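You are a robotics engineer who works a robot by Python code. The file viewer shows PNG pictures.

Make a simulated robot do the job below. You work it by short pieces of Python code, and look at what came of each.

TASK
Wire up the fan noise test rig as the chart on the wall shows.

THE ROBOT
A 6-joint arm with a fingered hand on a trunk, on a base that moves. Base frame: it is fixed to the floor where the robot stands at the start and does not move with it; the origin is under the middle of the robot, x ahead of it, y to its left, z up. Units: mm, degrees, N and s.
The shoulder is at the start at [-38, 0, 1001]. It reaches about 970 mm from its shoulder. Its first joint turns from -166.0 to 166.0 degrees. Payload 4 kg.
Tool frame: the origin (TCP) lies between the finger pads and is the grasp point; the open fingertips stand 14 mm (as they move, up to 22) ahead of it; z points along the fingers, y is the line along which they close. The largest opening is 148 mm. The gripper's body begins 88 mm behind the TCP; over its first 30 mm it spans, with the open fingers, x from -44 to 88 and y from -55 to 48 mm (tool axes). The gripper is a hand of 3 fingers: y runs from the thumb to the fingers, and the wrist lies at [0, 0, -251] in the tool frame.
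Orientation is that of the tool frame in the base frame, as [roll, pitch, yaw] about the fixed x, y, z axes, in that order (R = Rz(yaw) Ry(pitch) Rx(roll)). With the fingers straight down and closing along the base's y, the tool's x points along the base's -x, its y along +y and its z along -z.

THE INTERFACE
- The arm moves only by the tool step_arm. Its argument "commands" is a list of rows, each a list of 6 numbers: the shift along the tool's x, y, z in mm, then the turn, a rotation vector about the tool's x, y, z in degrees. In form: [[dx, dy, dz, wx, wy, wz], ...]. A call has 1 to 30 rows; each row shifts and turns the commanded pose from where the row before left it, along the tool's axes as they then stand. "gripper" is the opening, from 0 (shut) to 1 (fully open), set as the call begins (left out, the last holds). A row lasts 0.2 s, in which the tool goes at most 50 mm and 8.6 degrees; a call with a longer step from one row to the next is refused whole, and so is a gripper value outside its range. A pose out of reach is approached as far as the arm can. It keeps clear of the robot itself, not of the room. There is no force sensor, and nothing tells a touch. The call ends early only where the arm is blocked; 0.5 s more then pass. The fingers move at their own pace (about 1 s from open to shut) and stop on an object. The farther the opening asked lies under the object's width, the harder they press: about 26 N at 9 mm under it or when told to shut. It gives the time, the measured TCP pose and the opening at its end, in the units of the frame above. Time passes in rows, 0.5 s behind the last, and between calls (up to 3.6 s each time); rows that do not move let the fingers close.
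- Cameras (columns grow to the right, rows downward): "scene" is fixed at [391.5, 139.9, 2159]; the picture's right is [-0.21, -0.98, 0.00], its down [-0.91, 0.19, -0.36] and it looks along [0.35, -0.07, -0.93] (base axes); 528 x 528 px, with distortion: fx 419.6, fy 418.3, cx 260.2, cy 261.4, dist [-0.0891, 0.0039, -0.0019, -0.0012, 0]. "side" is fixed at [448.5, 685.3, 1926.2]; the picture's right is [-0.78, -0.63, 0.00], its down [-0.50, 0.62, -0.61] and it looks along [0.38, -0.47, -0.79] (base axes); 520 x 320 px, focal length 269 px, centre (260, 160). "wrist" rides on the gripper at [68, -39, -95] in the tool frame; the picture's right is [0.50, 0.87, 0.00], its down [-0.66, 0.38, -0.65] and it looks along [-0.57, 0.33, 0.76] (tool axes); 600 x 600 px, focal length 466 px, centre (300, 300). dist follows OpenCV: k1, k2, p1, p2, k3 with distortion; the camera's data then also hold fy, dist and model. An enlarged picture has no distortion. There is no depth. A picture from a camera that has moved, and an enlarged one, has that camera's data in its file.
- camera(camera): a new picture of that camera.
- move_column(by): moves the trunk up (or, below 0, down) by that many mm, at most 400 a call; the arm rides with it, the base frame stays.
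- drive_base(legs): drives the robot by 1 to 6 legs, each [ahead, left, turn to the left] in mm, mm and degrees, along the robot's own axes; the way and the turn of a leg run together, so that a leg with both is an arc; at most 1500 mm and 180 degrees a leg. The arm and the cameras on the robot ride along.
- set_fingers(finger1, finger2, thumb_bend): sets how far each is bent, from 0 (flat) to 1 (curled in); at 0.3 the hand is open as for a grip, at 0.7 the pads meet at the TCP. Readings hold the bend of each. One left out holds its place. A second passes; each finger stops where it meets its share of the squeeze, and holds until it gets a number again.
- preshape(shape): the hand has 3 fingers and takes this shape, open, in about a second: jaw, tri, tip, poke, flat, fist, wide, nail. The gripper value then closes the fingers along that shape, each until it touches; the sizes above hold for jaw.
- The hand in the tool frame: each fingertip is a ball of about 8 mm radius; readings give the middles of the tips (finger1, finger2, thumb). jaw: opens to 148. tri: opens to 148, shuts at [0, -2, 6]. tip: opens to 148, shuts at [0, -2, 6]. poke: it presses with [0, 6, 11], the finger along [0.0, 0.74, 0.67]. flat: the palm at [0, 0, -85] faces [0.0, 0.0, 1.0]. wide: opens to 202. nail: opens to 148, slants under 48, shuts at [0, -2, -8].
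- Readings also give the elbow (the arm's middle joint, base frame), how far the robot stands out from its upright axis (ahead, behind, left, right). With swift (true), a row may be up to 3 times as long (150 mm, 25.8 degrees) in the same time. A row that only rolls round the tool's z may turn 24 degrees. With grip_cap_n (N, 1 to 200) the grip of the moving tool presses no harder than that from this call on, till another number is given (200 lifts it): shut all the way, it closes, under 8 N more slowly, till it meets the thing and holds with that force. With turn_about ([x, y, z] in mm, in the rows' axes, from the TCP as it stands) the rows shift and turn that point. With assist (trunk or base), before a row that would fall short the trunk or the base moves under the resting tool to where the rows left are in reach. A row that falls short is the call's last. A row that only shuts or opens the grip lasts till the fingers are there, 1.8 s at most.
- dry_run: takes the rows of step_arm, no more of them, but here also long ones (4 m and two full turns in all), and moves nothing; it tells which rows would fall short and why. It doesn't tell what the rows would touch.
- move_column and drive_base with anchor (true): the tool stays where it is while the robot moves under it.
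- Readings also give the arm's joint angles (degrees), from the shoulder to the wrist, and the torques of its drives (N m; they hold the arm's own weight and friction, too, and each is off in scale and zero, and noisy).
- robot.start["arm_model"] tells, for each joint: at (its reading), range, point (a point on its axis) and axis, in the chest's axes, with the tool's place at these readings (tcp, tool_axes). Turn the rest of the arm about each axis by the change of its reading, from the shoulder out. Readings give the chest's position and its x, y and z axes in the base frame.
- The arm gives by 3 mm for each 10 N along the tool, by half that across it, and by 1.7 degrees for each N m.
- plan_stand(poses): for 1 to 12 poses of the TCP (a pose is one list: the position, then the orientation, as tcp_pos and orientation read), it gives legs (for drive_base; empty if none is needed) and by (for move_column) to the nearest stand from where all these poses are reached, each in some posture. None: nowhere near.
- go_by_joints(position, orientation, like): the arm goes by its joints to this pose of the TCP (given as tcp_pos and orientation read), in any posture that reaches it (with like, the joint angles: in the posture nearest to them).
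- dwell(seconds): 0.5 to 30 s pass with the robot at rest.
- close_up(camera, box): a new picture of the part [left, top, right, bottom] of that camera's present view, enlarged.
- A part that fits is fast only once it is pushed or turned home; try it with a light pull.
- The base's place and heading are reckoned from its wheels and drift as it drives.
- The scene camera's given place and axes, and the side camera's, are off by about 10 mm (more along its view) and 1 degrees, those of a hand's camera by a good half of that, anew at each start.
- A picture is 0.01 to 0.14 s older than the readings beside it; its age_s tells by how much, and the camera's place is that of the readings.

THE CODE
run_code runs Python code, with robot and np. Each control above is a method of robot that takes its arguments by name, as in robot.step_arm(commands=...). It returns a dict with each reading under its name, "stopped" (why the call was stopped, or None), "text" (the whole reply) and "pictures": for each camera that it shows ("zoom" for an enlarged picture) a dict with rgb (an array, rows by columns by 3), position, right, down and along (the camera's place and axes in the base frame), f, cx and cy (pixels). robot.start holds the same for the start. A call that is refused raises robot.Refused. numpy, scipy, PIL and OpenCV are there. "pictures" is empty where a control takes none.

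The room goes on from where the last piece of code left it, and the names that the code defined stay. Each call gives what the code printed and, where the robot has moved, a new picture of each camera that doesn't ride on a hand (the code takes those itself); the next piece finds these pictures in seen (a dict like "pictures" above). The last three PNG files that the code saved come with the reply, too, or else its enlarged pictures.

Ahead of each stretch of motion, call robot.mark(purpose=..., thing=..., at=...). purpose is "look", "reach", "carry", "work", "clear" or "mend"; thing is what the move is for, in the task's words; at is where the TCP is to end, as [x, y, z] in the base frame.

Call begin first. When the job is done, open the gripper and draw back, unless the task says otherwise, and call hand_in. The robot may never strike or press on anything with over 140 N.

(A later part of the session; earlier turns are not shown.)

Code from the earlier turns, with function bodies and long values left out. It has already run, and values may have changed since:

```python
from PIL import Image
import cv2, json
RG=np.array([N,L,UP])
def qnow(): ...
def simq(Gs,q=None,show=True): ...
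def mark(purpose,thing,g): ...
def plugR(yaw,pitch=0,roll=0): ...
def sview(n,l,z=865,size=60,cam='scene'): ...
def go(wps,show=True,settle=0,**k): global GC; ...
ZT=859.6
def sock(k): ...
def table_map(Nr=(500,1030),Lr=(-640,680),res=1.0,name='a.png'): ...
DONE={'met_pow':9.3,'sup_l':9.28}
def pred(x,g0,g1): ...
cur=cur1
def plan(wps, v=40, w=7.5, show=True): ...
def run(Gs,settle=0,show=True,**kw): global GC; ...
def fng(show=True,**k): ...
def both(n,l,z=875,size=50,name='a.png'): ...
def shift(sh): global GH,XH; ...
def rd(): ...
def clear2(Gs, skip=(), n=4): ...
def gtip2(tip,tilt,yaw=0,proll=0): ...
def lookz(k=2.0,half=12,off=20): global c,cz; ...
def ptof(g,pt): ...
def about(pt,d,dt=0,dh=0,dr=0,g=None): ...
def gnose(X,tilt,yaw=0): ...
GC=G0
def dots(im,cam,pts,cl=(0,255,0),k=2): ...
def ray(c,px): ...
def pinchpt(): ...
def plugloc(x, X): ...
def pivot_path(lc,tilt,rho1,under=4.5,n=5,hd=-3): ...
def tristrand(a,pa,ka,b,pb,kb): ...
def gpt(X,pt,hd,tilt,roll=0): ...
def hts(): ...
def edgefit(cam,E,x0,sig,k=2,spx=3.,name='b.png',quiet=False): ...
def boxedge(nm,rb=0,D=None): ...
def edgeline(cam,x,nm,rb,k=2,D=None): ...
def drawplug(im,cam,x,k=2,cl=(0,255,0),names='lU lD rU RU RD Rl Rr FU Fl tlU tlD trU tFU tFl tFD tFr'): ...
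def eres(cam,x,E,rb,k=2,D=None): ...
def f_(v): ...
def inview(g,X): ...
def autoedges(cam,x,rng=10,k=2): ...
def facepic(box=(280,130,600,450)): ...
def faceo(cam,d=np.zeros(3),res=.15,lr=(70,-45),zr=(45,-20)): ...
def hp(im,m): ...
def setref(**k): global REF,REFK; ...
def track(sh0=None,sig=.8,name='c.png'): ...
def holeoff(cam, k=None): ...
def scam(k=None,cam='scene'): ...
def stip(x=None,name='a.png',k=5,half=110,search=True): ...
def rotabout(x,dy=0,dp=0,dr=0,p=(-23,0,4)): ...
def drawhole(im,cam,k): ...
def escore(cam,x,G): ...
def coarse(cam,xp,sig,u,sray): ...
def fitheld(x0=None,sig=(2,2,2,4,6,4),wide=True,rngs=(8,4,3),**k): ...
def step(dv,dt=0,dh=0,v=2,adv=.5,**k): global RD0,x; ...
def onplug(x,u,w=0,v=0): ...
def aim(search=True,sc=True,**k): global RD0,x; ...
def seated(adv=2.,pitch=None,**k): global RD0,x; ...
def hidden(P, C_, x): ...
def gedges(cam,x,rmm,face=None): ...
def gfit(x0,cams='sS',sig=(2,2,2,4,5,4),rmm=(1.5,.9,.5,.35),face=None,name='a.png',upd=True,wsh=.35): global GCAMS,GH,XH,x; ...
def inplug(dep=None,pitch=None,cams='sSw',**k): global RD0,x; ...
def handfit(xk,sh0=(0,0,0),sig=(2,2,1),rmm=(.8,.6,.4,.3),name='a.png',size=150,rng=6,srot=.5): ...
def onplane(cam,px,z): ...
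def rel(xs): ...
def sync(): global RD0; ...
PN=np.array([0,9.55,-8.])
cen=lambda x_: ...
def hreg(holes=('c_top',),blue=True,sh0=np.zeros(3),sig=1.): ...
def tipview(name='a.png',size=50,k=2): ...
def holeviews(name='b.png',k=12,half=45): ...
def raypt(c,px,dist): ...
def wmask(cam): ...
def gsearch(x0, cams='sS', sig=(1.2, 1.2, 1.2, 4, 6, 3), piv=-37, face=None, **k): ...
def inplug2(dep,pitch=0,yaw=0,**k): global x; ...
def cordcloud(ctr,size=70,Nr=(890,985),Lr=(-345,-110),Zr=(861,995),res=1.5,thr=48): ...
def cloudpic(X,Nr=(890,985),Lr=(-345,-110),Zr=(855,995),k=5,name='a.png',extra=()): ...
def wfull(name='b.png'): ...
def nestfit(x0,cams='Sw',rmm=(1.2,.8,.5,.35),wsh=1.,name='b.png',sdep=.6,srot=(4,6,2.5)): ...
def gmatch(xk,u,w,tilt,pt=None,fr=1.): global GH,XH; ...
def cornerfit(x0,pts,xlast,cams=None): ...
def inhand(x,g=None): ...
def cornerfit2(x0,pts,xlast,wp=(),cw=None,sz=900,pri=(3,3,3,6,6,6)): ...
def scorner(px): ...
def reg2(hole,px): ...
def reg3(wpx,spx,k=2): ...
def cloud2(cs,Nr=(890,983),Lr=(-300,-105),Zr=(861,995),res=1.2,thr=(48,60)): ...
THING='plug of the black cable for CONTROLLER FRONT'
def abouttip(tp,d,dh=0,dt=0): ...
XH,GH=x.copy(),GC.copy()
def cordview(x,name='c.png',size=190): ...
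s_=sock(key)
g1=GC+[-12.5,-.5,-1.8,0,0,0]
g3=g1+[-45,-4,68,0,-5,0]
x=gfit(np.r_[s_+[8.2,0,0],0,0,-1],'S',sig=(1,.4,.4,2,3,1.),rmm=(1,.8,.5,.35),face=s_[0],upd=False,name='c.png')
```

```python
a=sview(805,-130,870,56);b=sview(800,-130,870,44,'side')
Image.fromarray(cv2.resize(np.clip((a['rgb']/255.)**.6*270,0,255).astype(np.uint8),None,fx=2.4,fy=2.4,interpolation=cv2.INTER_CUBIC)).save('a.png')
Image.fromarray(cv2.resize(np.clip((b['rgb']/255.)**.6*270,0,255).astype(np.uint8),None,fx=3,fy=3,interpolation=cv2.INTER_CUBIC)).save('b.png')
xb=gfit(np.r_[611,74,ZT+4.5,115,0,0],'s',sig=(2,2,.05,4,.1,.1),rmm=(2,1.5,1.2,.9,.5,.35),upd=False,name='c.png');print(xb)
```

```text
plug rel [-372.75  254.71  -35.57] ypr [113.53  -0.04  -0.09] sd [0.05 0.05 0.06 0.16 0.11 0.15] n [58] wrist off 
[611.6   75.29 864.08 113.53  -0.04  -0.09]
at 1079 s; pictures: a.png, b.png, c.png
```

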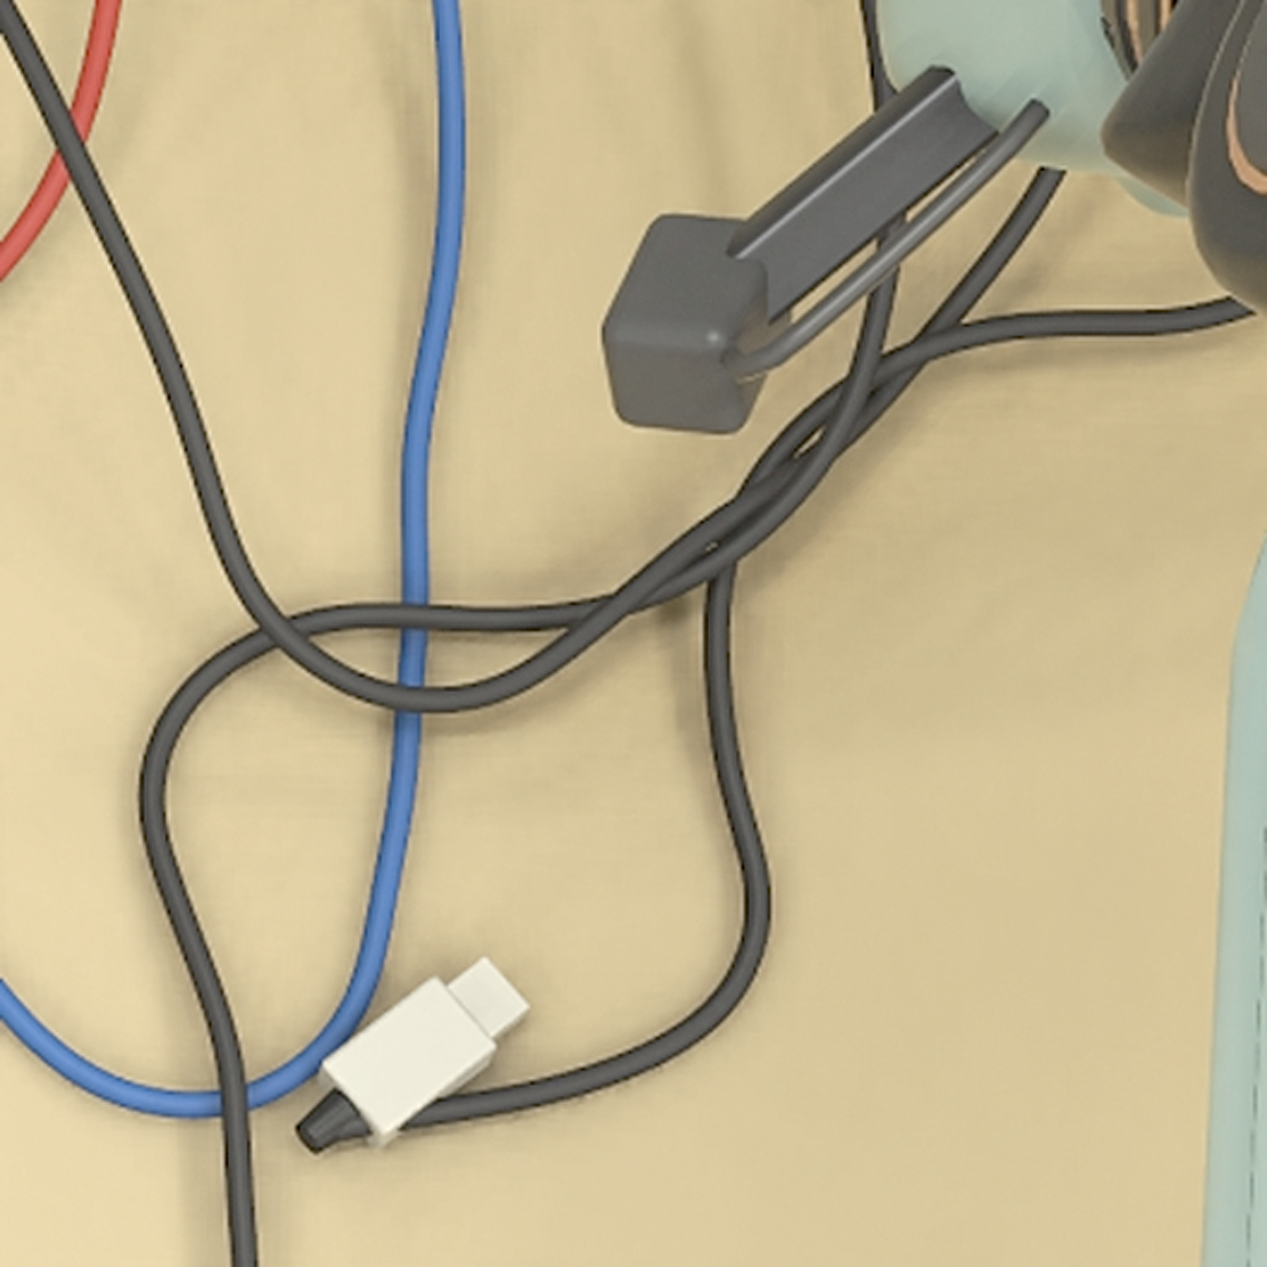

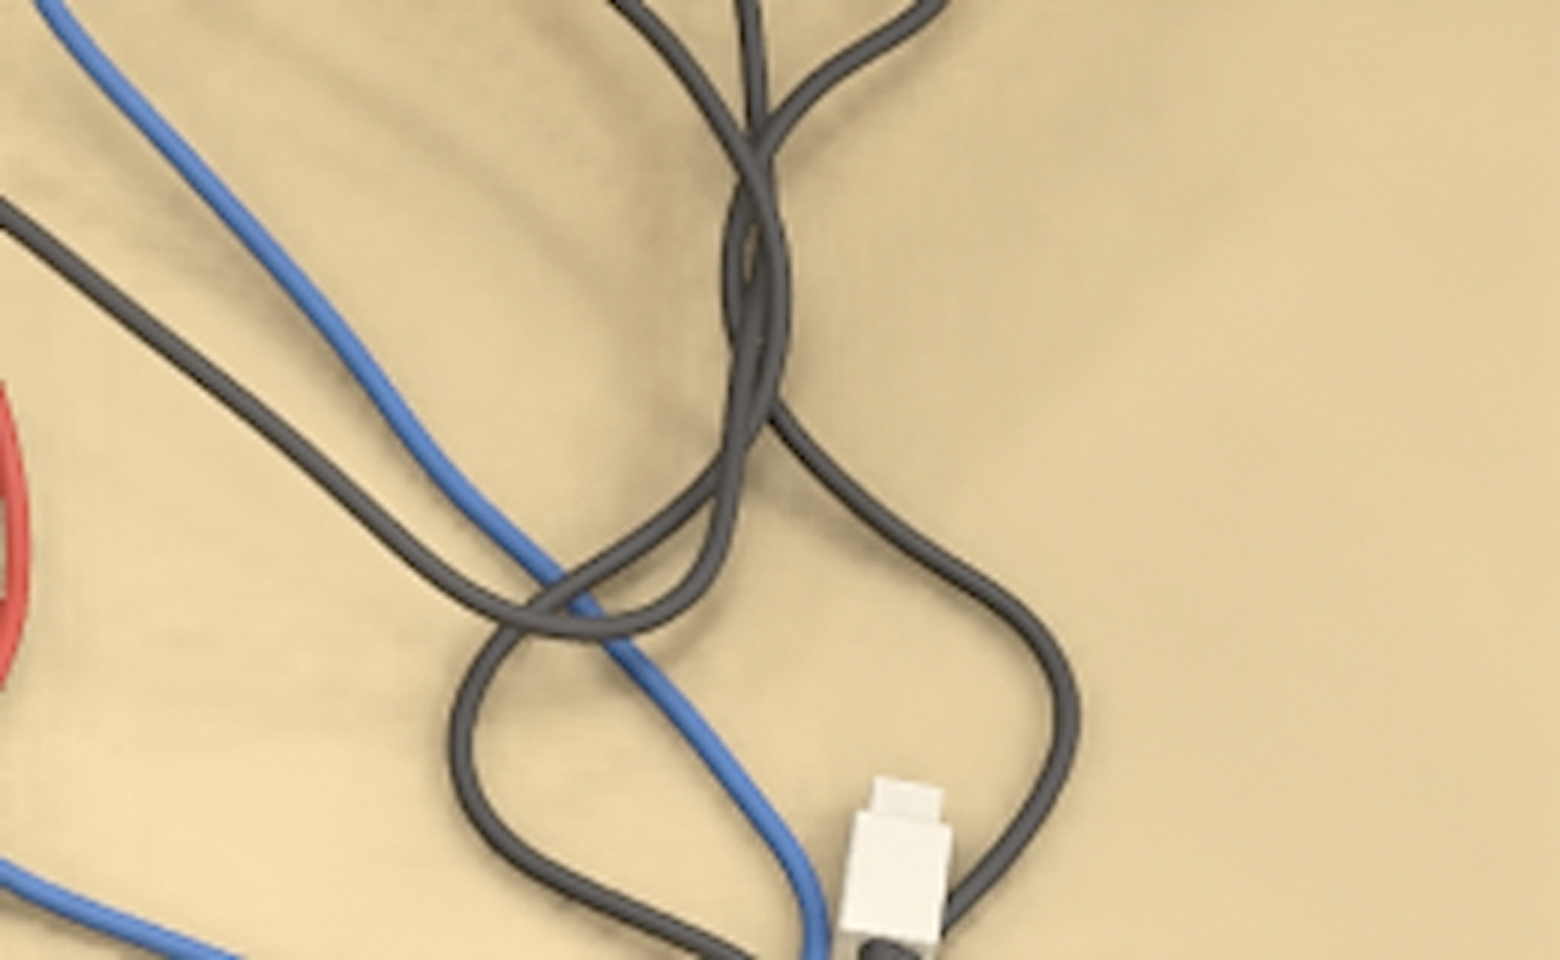

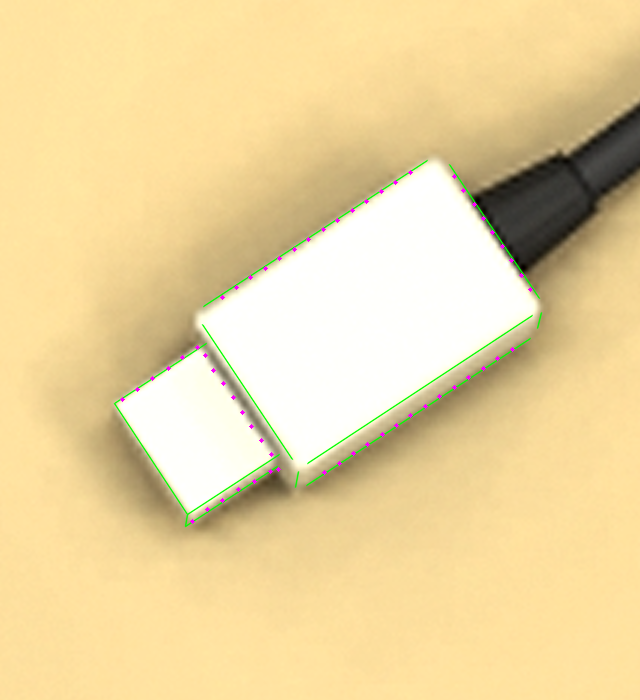

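```python
xk=xb.copy();xk[4:]=0;xk[2]=ZT+4.5
THING='plug of the black cable for the white fan'
gA=gpt(onplug(xk,4,36),PN,xk[3],30);mark('reach',THING,gpt(onplug(xk,8.3,6.9),PN,xk[3],30))
Gs,ok=plan([gpt(np.array([785,-120,995.]),PN,48,34),gpt(np.array([660,15,940.]),PN,101,30),gA],v=45,w=8);simq(Gs);print(clear2(Gs),len(Gs))
if ok:
    run(Gs,gripper=.15,grip_cap_n=8);fng(t=1)
    sh=handfit(xk,sh0=(1,-1,0),sig=(2,2,1),rng=4.8);print(hts(),rd(),qnow())
    t=table_map((640,1030),(-420,60),.4,'b.png')
```

```text
16 rows 1 0 every row is in reach []
n 16 end q [   2.   -7.  121.   29.   69. -130.] min [   2.   -8.   99.   29.   37. -130.] max [ 28.   1. 121.  44.  75. -48.] step [ 5.  1.  4.  5.  6. 12.] err 0.0
[(19.2, 'table', 'f1tip'), (19.7, 'table', 'f2tip'), (37.6, 'table', 'thpip'), (77.0, 'device', 'f2tip')] 16
t 1082.7 g [621.12  47.39 899.38 113.57  30.1   -0.1 ] err [-1.57 -2.44  0.31  0.04  0.1  -0.1 ] q [   2.2   -7.5  121.6   29.5   69.6 -130.5] tips [[17.9, 9.2, -7.9], [-15.9, 8.9, -8.4]]
t 1083.9 bend [0.69, 0.7, 0.89] [[17.9, 9.2, -7.9], [-15.9, 8.9, -8.4], [0.3, 1.1, -14.9]] w 4.9
hand shift [ 3.86 -2.91  1.51] rot [ 0.38 -0.83  0.06] ray [ 0.15  0.79 -0.59] n 84
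[40.79 41.19 42.84] [-1.38 -0.54  0.41] [   2.2   -7.6  121.6   29.5   69.6 -130.4]
at 1084 s; pictures: scene, side, a.png, b.png
```

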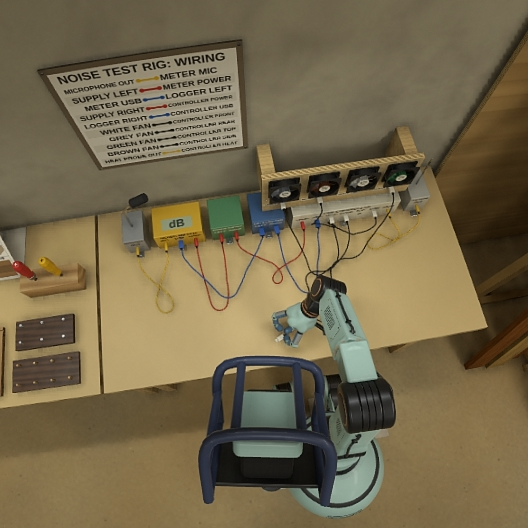

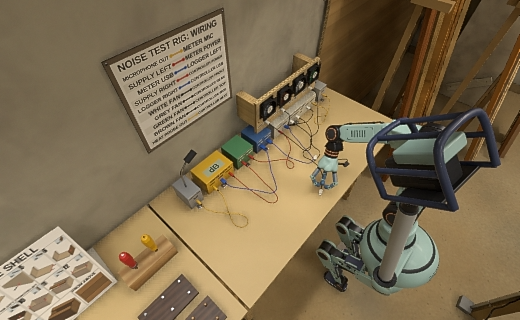

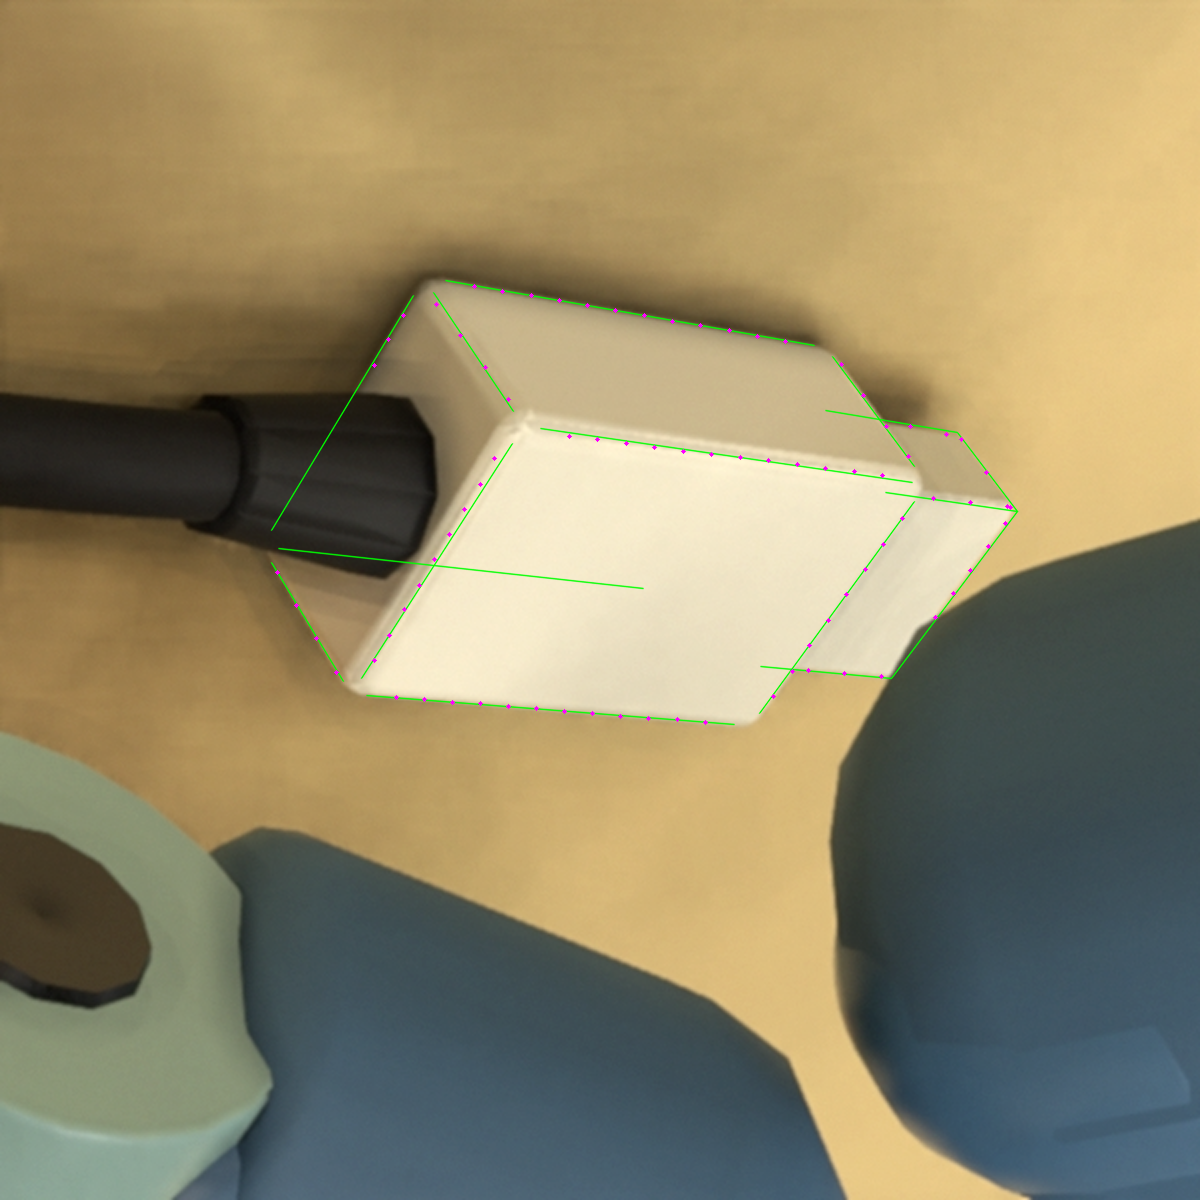

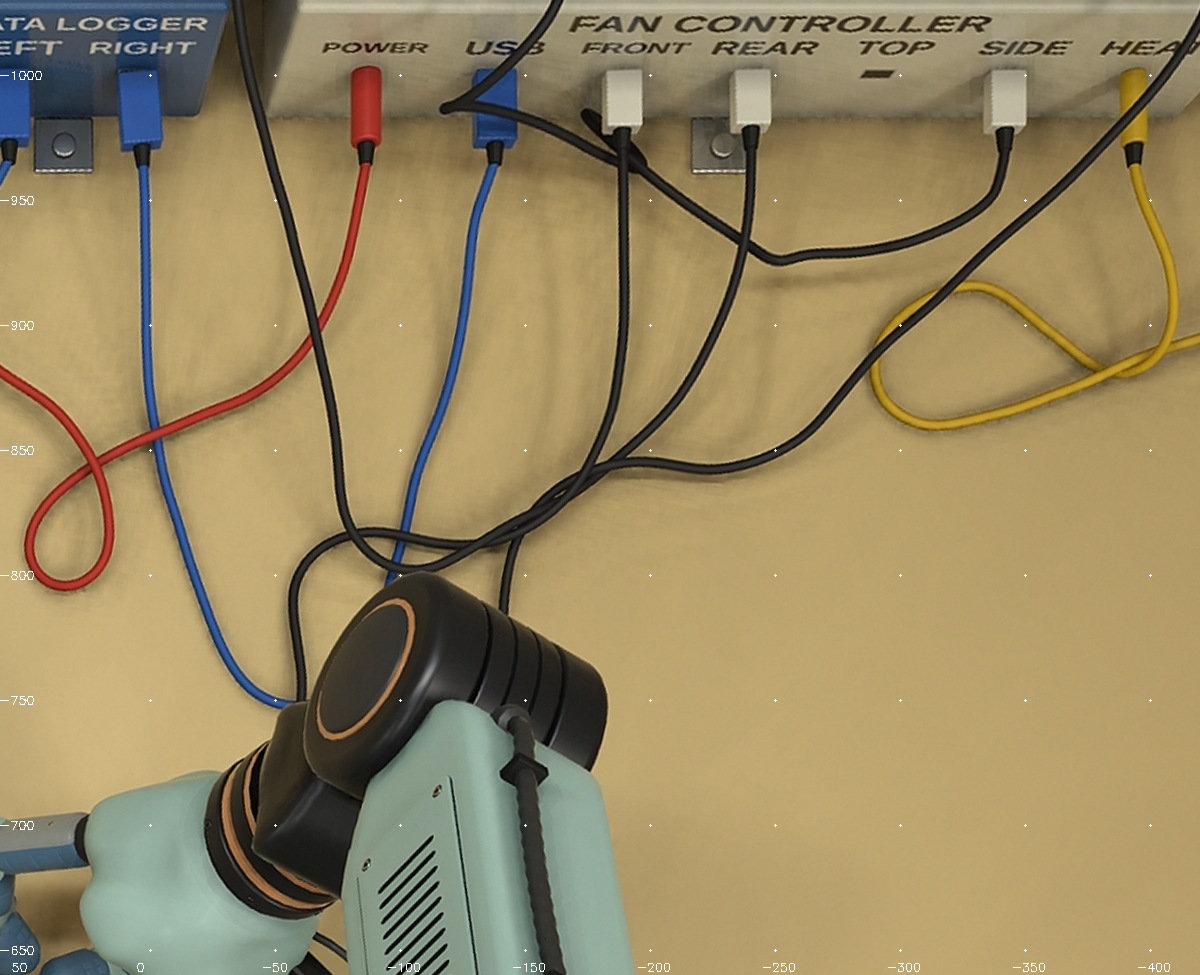

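```python
shift(sh);RD0=rd();Rb=RG@plugR(xk[3],0,0)
Gs,ok=plan([gpt(onplug(xk,7,17),PN,xk[3],30),gpt(onplug(xk,8.3,6.7),PN,xk[3],30)],v=12);run(Gs,settle=1)
sh=handfit(xk,sig=(1,1,1),rng=2.4);print(hts(),cur['joint torques'],cur['bend'],plugloc(xk,ptof(GC,PN)+sh)+[30,0,0])
```

```text
3 rows 1 0 every row is in reach []
t 1085.2 g [615.8   53.31 868.88 113.47  30.1   -0.1 ] err [-5.18 -0.46 -0.89 -0.06  0.1  -0.1 ] q [   0.9   -5.4  125.1   30.9   64.2 -132.4] tips [[16.5, 9.6, -8.1], [-15.9, 8.9, -8.4]]
hand shift [ 0.23  0.28 -0.92] rot [ 0.02 -0.3  -0.02] ray [ 0.19  0.87 -0.45] n 37
[10.39 10.36 42.19] [1.19, -11.42, 0.17, -5.47, 0.32, 0.22, 0.15] [0.69, 0.7, 0.98] [ 8.46 -0.32  5.78]
at 1085 s; pictures: scene, side, a.png
```

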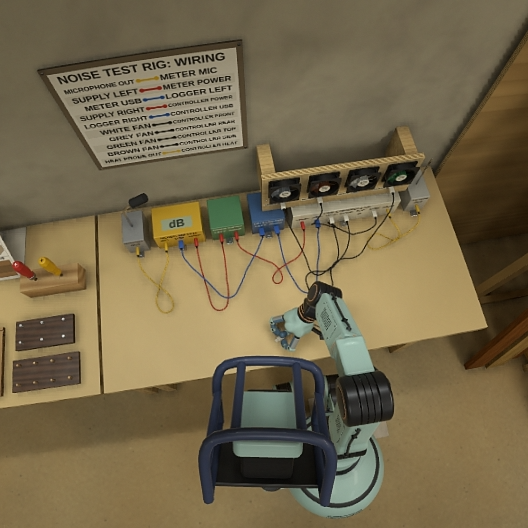

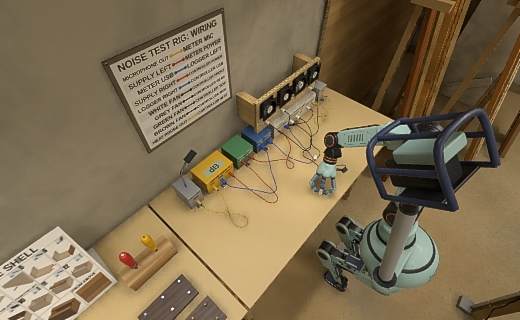

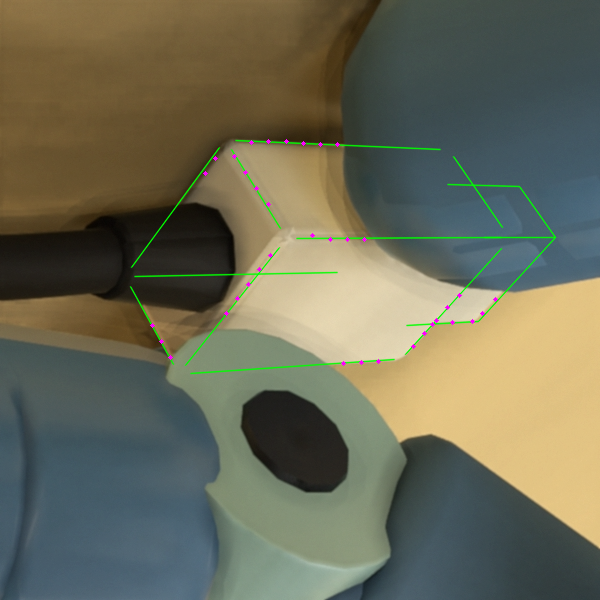

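```python
shift(sh);RD0=rd();key='c_top';s_=sock(key)
fng(a=1,b=1);print(hts(),rel(xk))
x0=xk.copy();x0[:3]+=Rb@[-2.5,0,0]
x=gfit(x0,'w',sig=(1.5,1.5,.5,3,3,3),rmm=(2,1.5,1.2,.9,.5,.35),wsh=.3);print(x,rel(x))
if cur['fingertips'][0][0]-cur['fingertips'][1][0]>24 and abs(x[3]-xk[3])<6:
    pp=pinchpt();mark('carry',THING,gpt(s_+[-25,0,7],pp,0,32))
    Gs,ok=plan([about(pp,Rb@[0,0,5.]),about(pp,np.array([-6,22,20.])),about(pp,np.array([-14,62,26.]),dh=2)],v=14,w=4);simq(Gs)
    if ok: run(Gs)
    print(hts(),cur['joint torques'])
    x=gfit(pred(XH,GH,GC),'w',sig=(1.5,1.5,1.5,3,4,3),rmm=(2,1.5,1.2,.9,.5,.35),wsh=.01,name='b.png');print(x,rel(x))
    t=table_map((560,1030),(-420,230),.5,'c.png')
```

```text
t 1086.3 bend [0.71, 0.72, 1.0] [[14.3, 8.1, -8.1], [-13.7, 6.9, -10.1], [-0.1, 26.2, -43.7]] w 26.6
[ 9.94 11.12 49.85] [[7.2, 14.0, 5.1], [5.1, -14.0, 6.3]]
plug rel [-371.5   352.19  -35.49] ypr [112.54  -0.19   1.75] sd [0.32 0.41 0.29 0.31 0.25 0.53] n [37] wrist off [-0.    0.01 -0.01]
[612.79  73.39 864.01 112.54  -0.19   1.75] [[9.1, 14.1, 4.7], [7.6, -13.9, 6.7]]
8 rows 1 0 every row is in reach []
n 8 end q [ -11.   -8.  123.   30.   64. -121.] min [ -11.   -8.  123.   30.   64. -131.] max [   1.   -5.  124.   30.   66. -121.] step [2. 1. 0. 0. 1. 2.] err 0.0
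t 1088.3 g [602.51 115.78 896.58 115.47  30.1    0.2 ] err [-4.67 -0.27  1.73 -0.06  0.1   0.2 ] q [ -10.9   -8.3  123.6   29.9   63.6 -121.1] tips [[13.5, 6.3, -9.1], [-14.9, 6.9, -9.4]]
[37.38 37.84 77.66] [1.39, -10.0, 0.58, -6.25, 0.58, 0.18, 0.03]
plug rel [-387.51  413.24  -10.06] ypr [121.46   1.88  -1.85] sd [0.13 0.36 0.2  0.31 0.26 0.52] n [39] wrist off [ 0.  0. -0.]
[596.79 134.44 889.45 121.46   1.88  -1.85] [[8.9, 14.1, 6.9], [6.4, -14.2, 6.6]]
at 1088 s; pictures: scene, side, a.png, b.png, c.png
```

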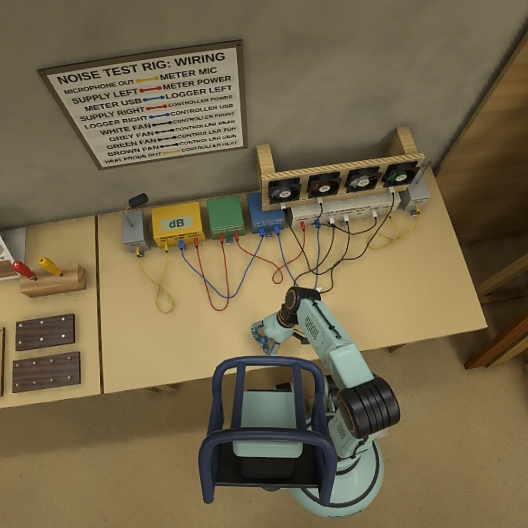

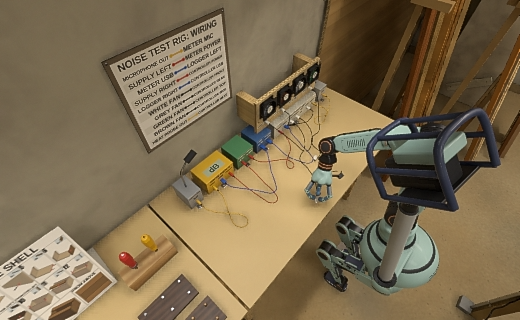

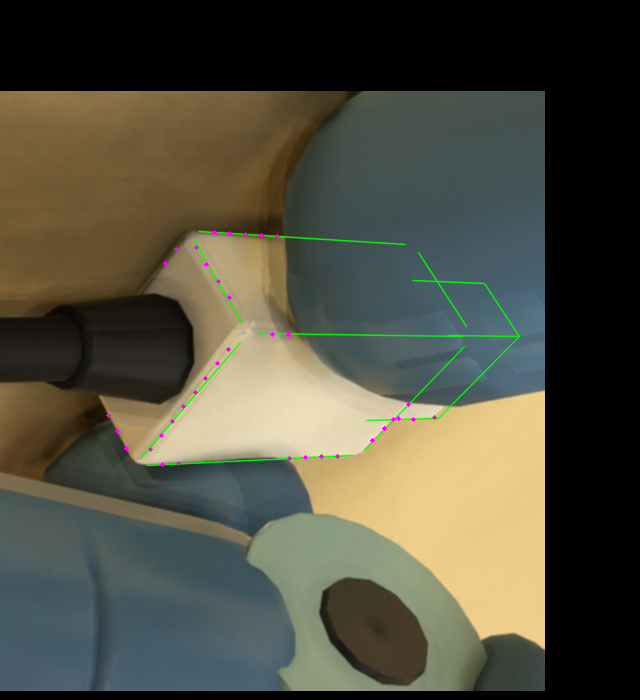

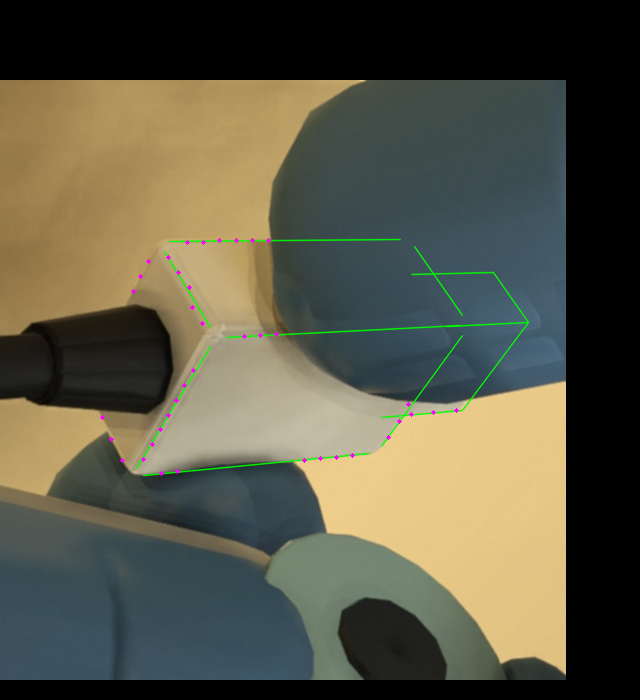

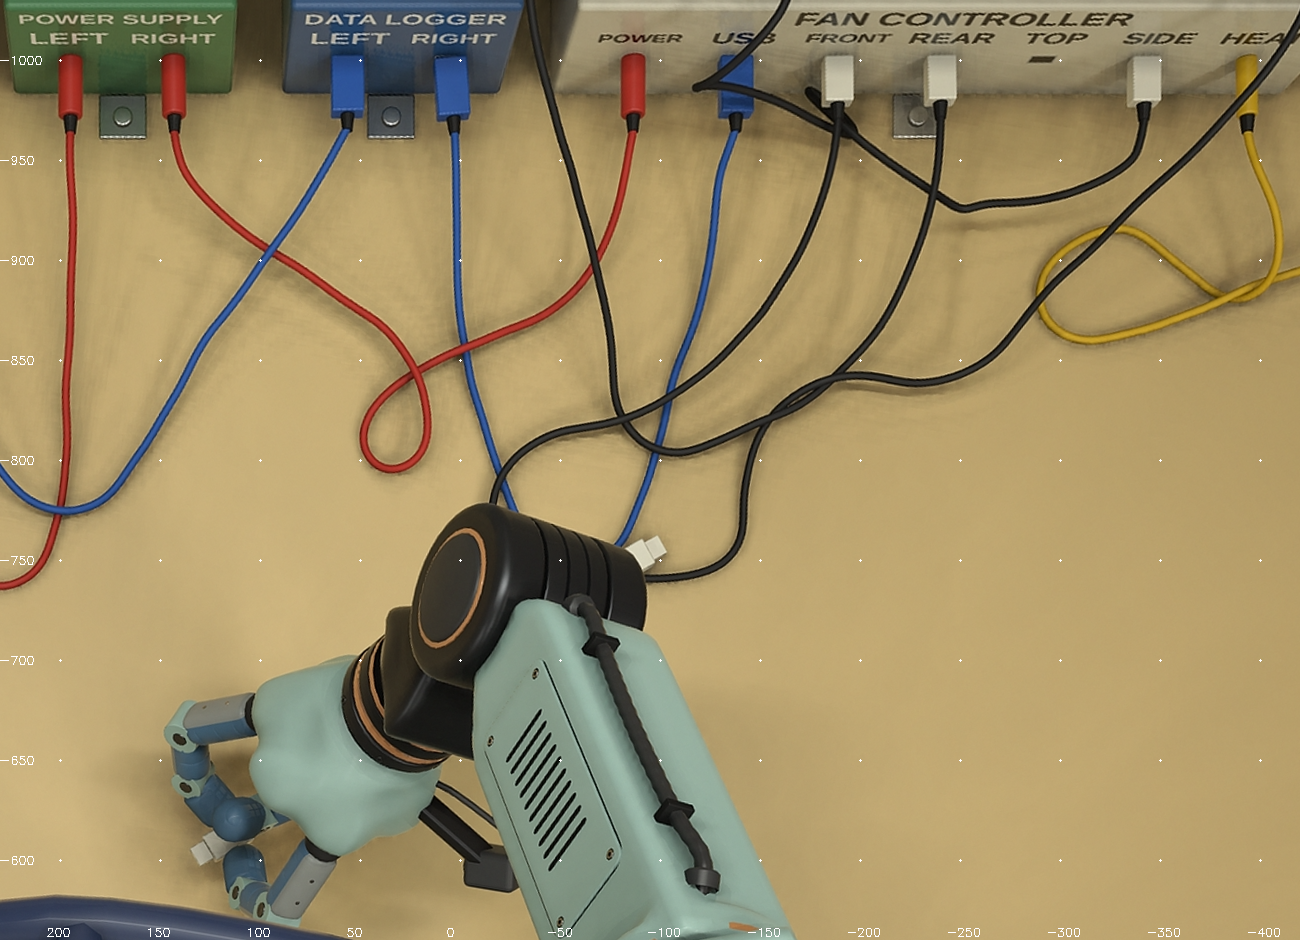

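```python
wp=[gpt(np.array([685,100,925.]),pp,68,30),gpt(np.array([770,10,942.]),pp,15,30),gpt(np.array([803,-130,947.]),pp,-32,30),gpt(np.array([795,-265,942.]),pp,-52,30),gpt(np.array([795,-350,938.]),pp,-50,30)]
Gs,ok=plan(wp,v=24,w=7);simq(Gs);print(clear2(Gs),len(Gs))
if ok:
    run(Gs)
    x=gfit(pred(XH,GH,GC),'w',sig=(1.5,1.5,1.5,5,6,3),rmm=(2.5,2,1.5,1.2,.9,.5,.35),wsh=.01,name='a.png');print(x,rel(x),cur['joint torques'])
    t=table_map((560,1030),(-420,230),.5,'c.png');both(810,-230,880,80,'b.png')
```

```text
33 rows 1 0 every row is in reach []
n 33 end q [ 29.   3. 102.  -9.  35.  29.] min [ -10.  -15.  102.  -25.   30. -119.] max [ 29.   3. 125.  35.  63.  55.] step [ 3.  1.  2.  7.  3. 12.] err 0.0
[(29.5, 'table', 'f1tip'), (30.0, 'table', 'f2tip'), (35.9, 'table', 'thpip'), (75.3, 'table', 'cam')] 33
t 1095.7 g [ 790.05 -351.14  937.08  -50.13   30.1     0.  ] err [-5.07 -0.53  0.04 -0.13  0.1   0.  ] q [ 29.3   2.4 103.5  -8.5  34.8  28.6] tips [[13.9, 6.6, -8.0], [-14.9, 6.9, -9.4]]
plug rel [-174.57  -86.97   33.01] ypr [-44.94   5.01  -0.72] sd [0.09 0.41 0.22 0.33 0.35 0.73] n [29] wrist off [0. 0. 0.]
[ 809.72 -365.77  932.52  -44.94    5.01   -0.72] [[9.8, 14.3, 6.0], [7.0, -14.4, 7.3]] [2.47, -14.6, 0.71, -7.29, -0.2, -0.63, 0.11]
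at 1096 s; pictures: scene, side, a.png, c.png, b.png
```

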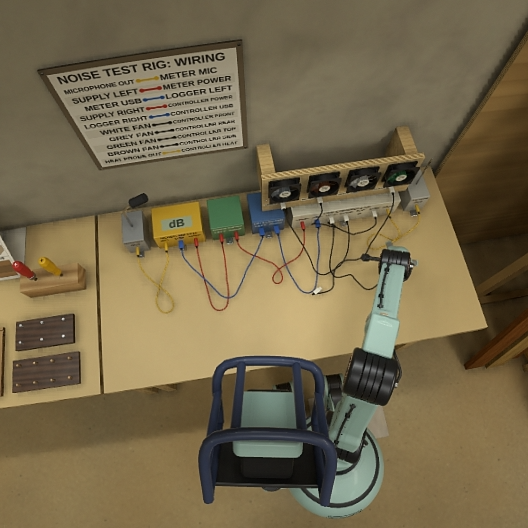

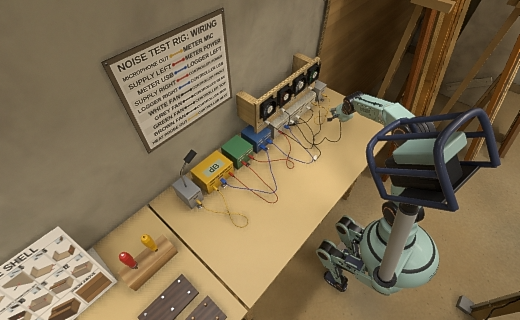

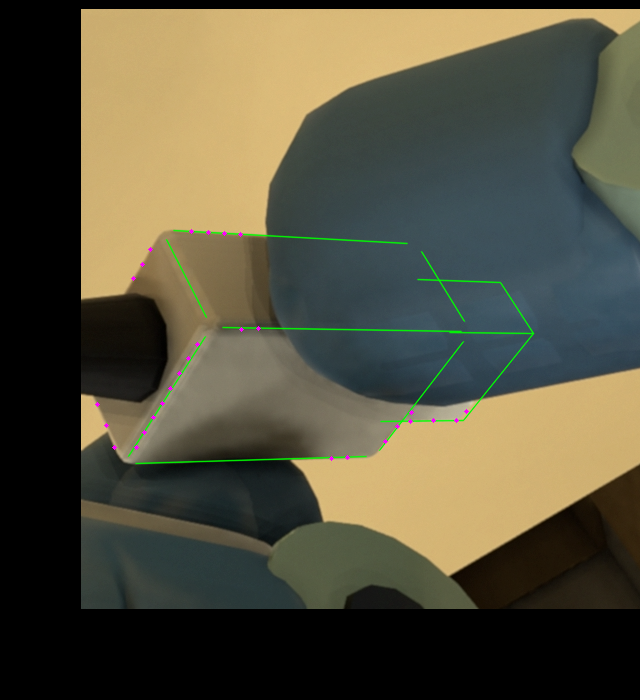

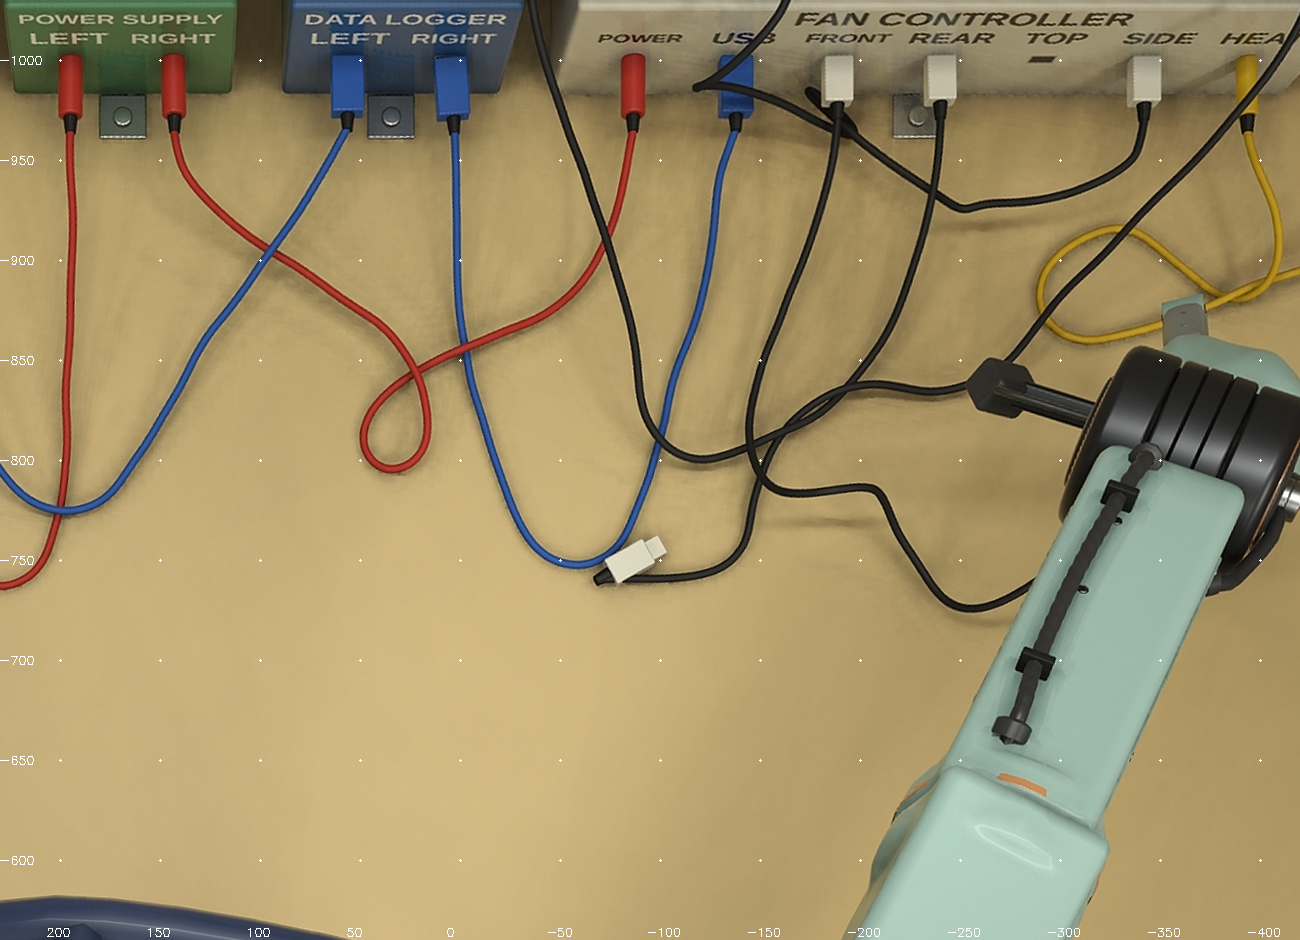

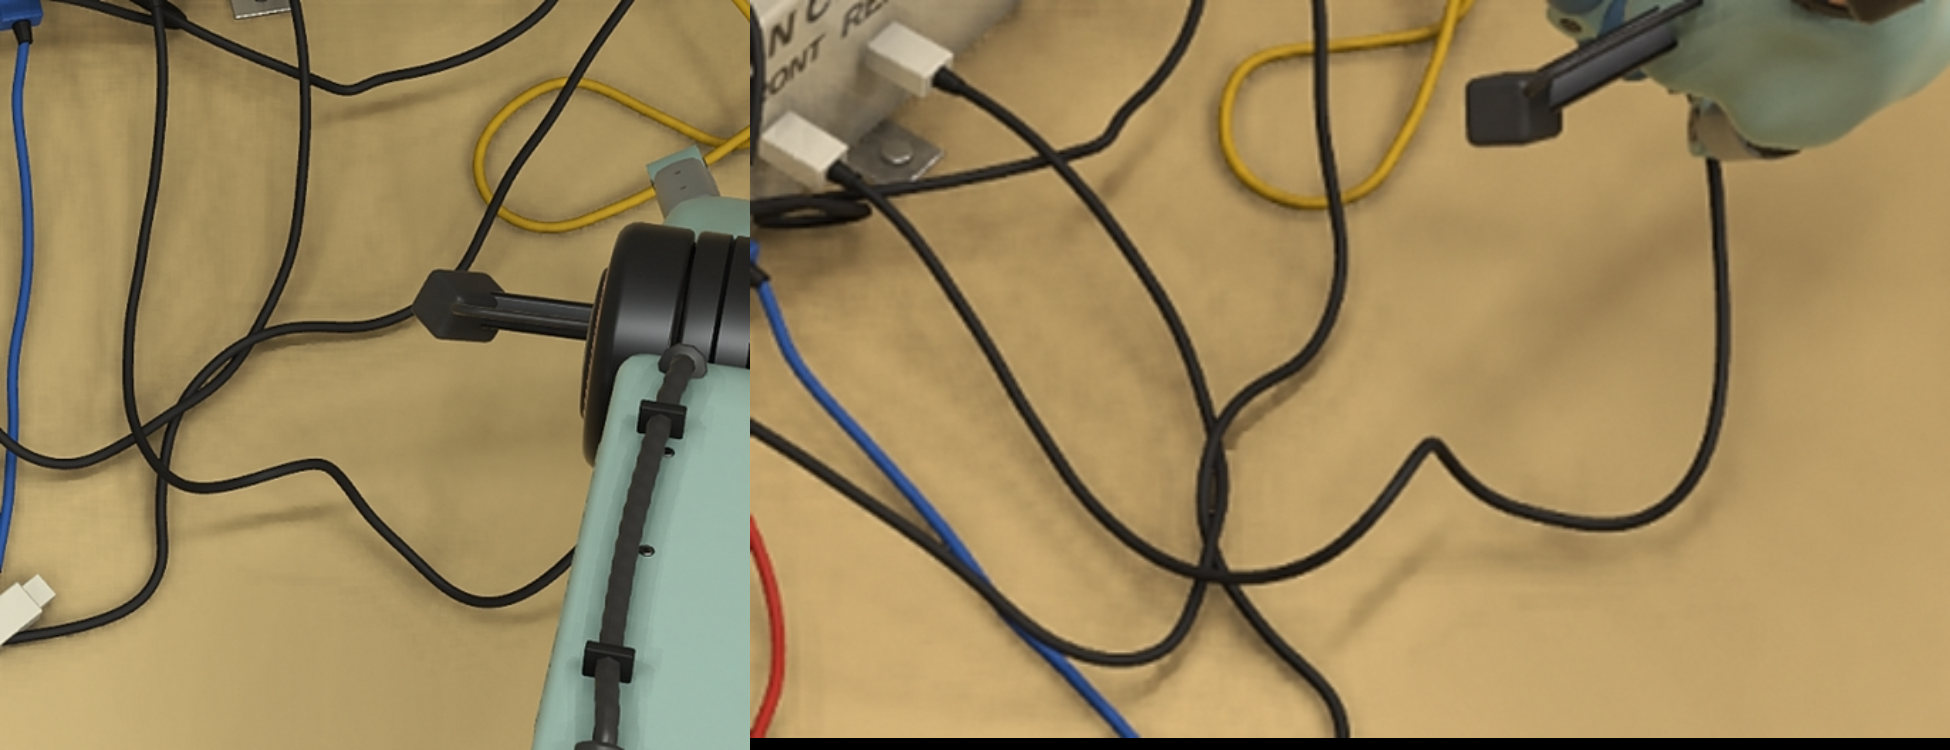

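```python
pp=pinchpt()
wp=[gpt(np.array([838,-325,947.]),pp,-29,31),gpt(np.array([897,-290,955.]),pp,-9,32),gtip2(np.array([972,s_[1]-2,940.]),31,2,0),gtip2(s_+[-5,-3,3],29,2,0)]
Gs,ok=plan(wp,v=20,w=5);simq(Gs);print(clear2(Gs),len(Gs))
if ok:
    run(Gs,settle=1)
    x=gfit(pred(XH,GH,GC),'w',sig=(1.5,1.5,1.5,3,4,3),rmm=(2,1.5,1.2,.9,.5,.35),wsh=.01,name='a.png');print(rel(x),cur['joint torques'])
    tipview('a.png');wfull('b.png');holeviews('c.png')
```

```text
15 rows 1 0 every row is in reach []
n 15 end q [ 25.  22.  77.  23.  44. -33.] min [ 25.   3.  77.  -7.  34. -34.] max [ 29.  22. 102.  25.  45.  25.] step [1. 3. 5. 4. 2. 8.] err 0.0
[(4.9, 'c_side', 'f2dip'), (10.0, 'device', 'f1dip'), (10.8, 'c_rear', 'f1dip'), (13.0, 'device', 'f2dip')] 15
t 1099.1 g [ 952.96 -282.47  907.64   -3.03   29.1     0.8 ] err [-5.37 -0.28  0.25 -0.02  0.1   0.17] q [ 25.   21.4  78.2  23.5  43.1 -33.7] tips [[13.9, 6.6, -8.0], [-14.9, 6.9, -9.4]]
plug rel [-4.82 -3.56  2.68] ypr [ 1.32  4.24 -0.58] sd [0.3  0.3  0.25 0.45 0.38 0.87] n [34] wrist off [ 0. -0. -0.]
[[9.6, 14.5, 6.6], [7.0, -14.2, 7.5]] [3.52, -21.13, 0.31, -7.47, 0.34, -0.56, 0.07]
at 1099 s; pictures: scene, side, a.png, b.png, c.png
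```

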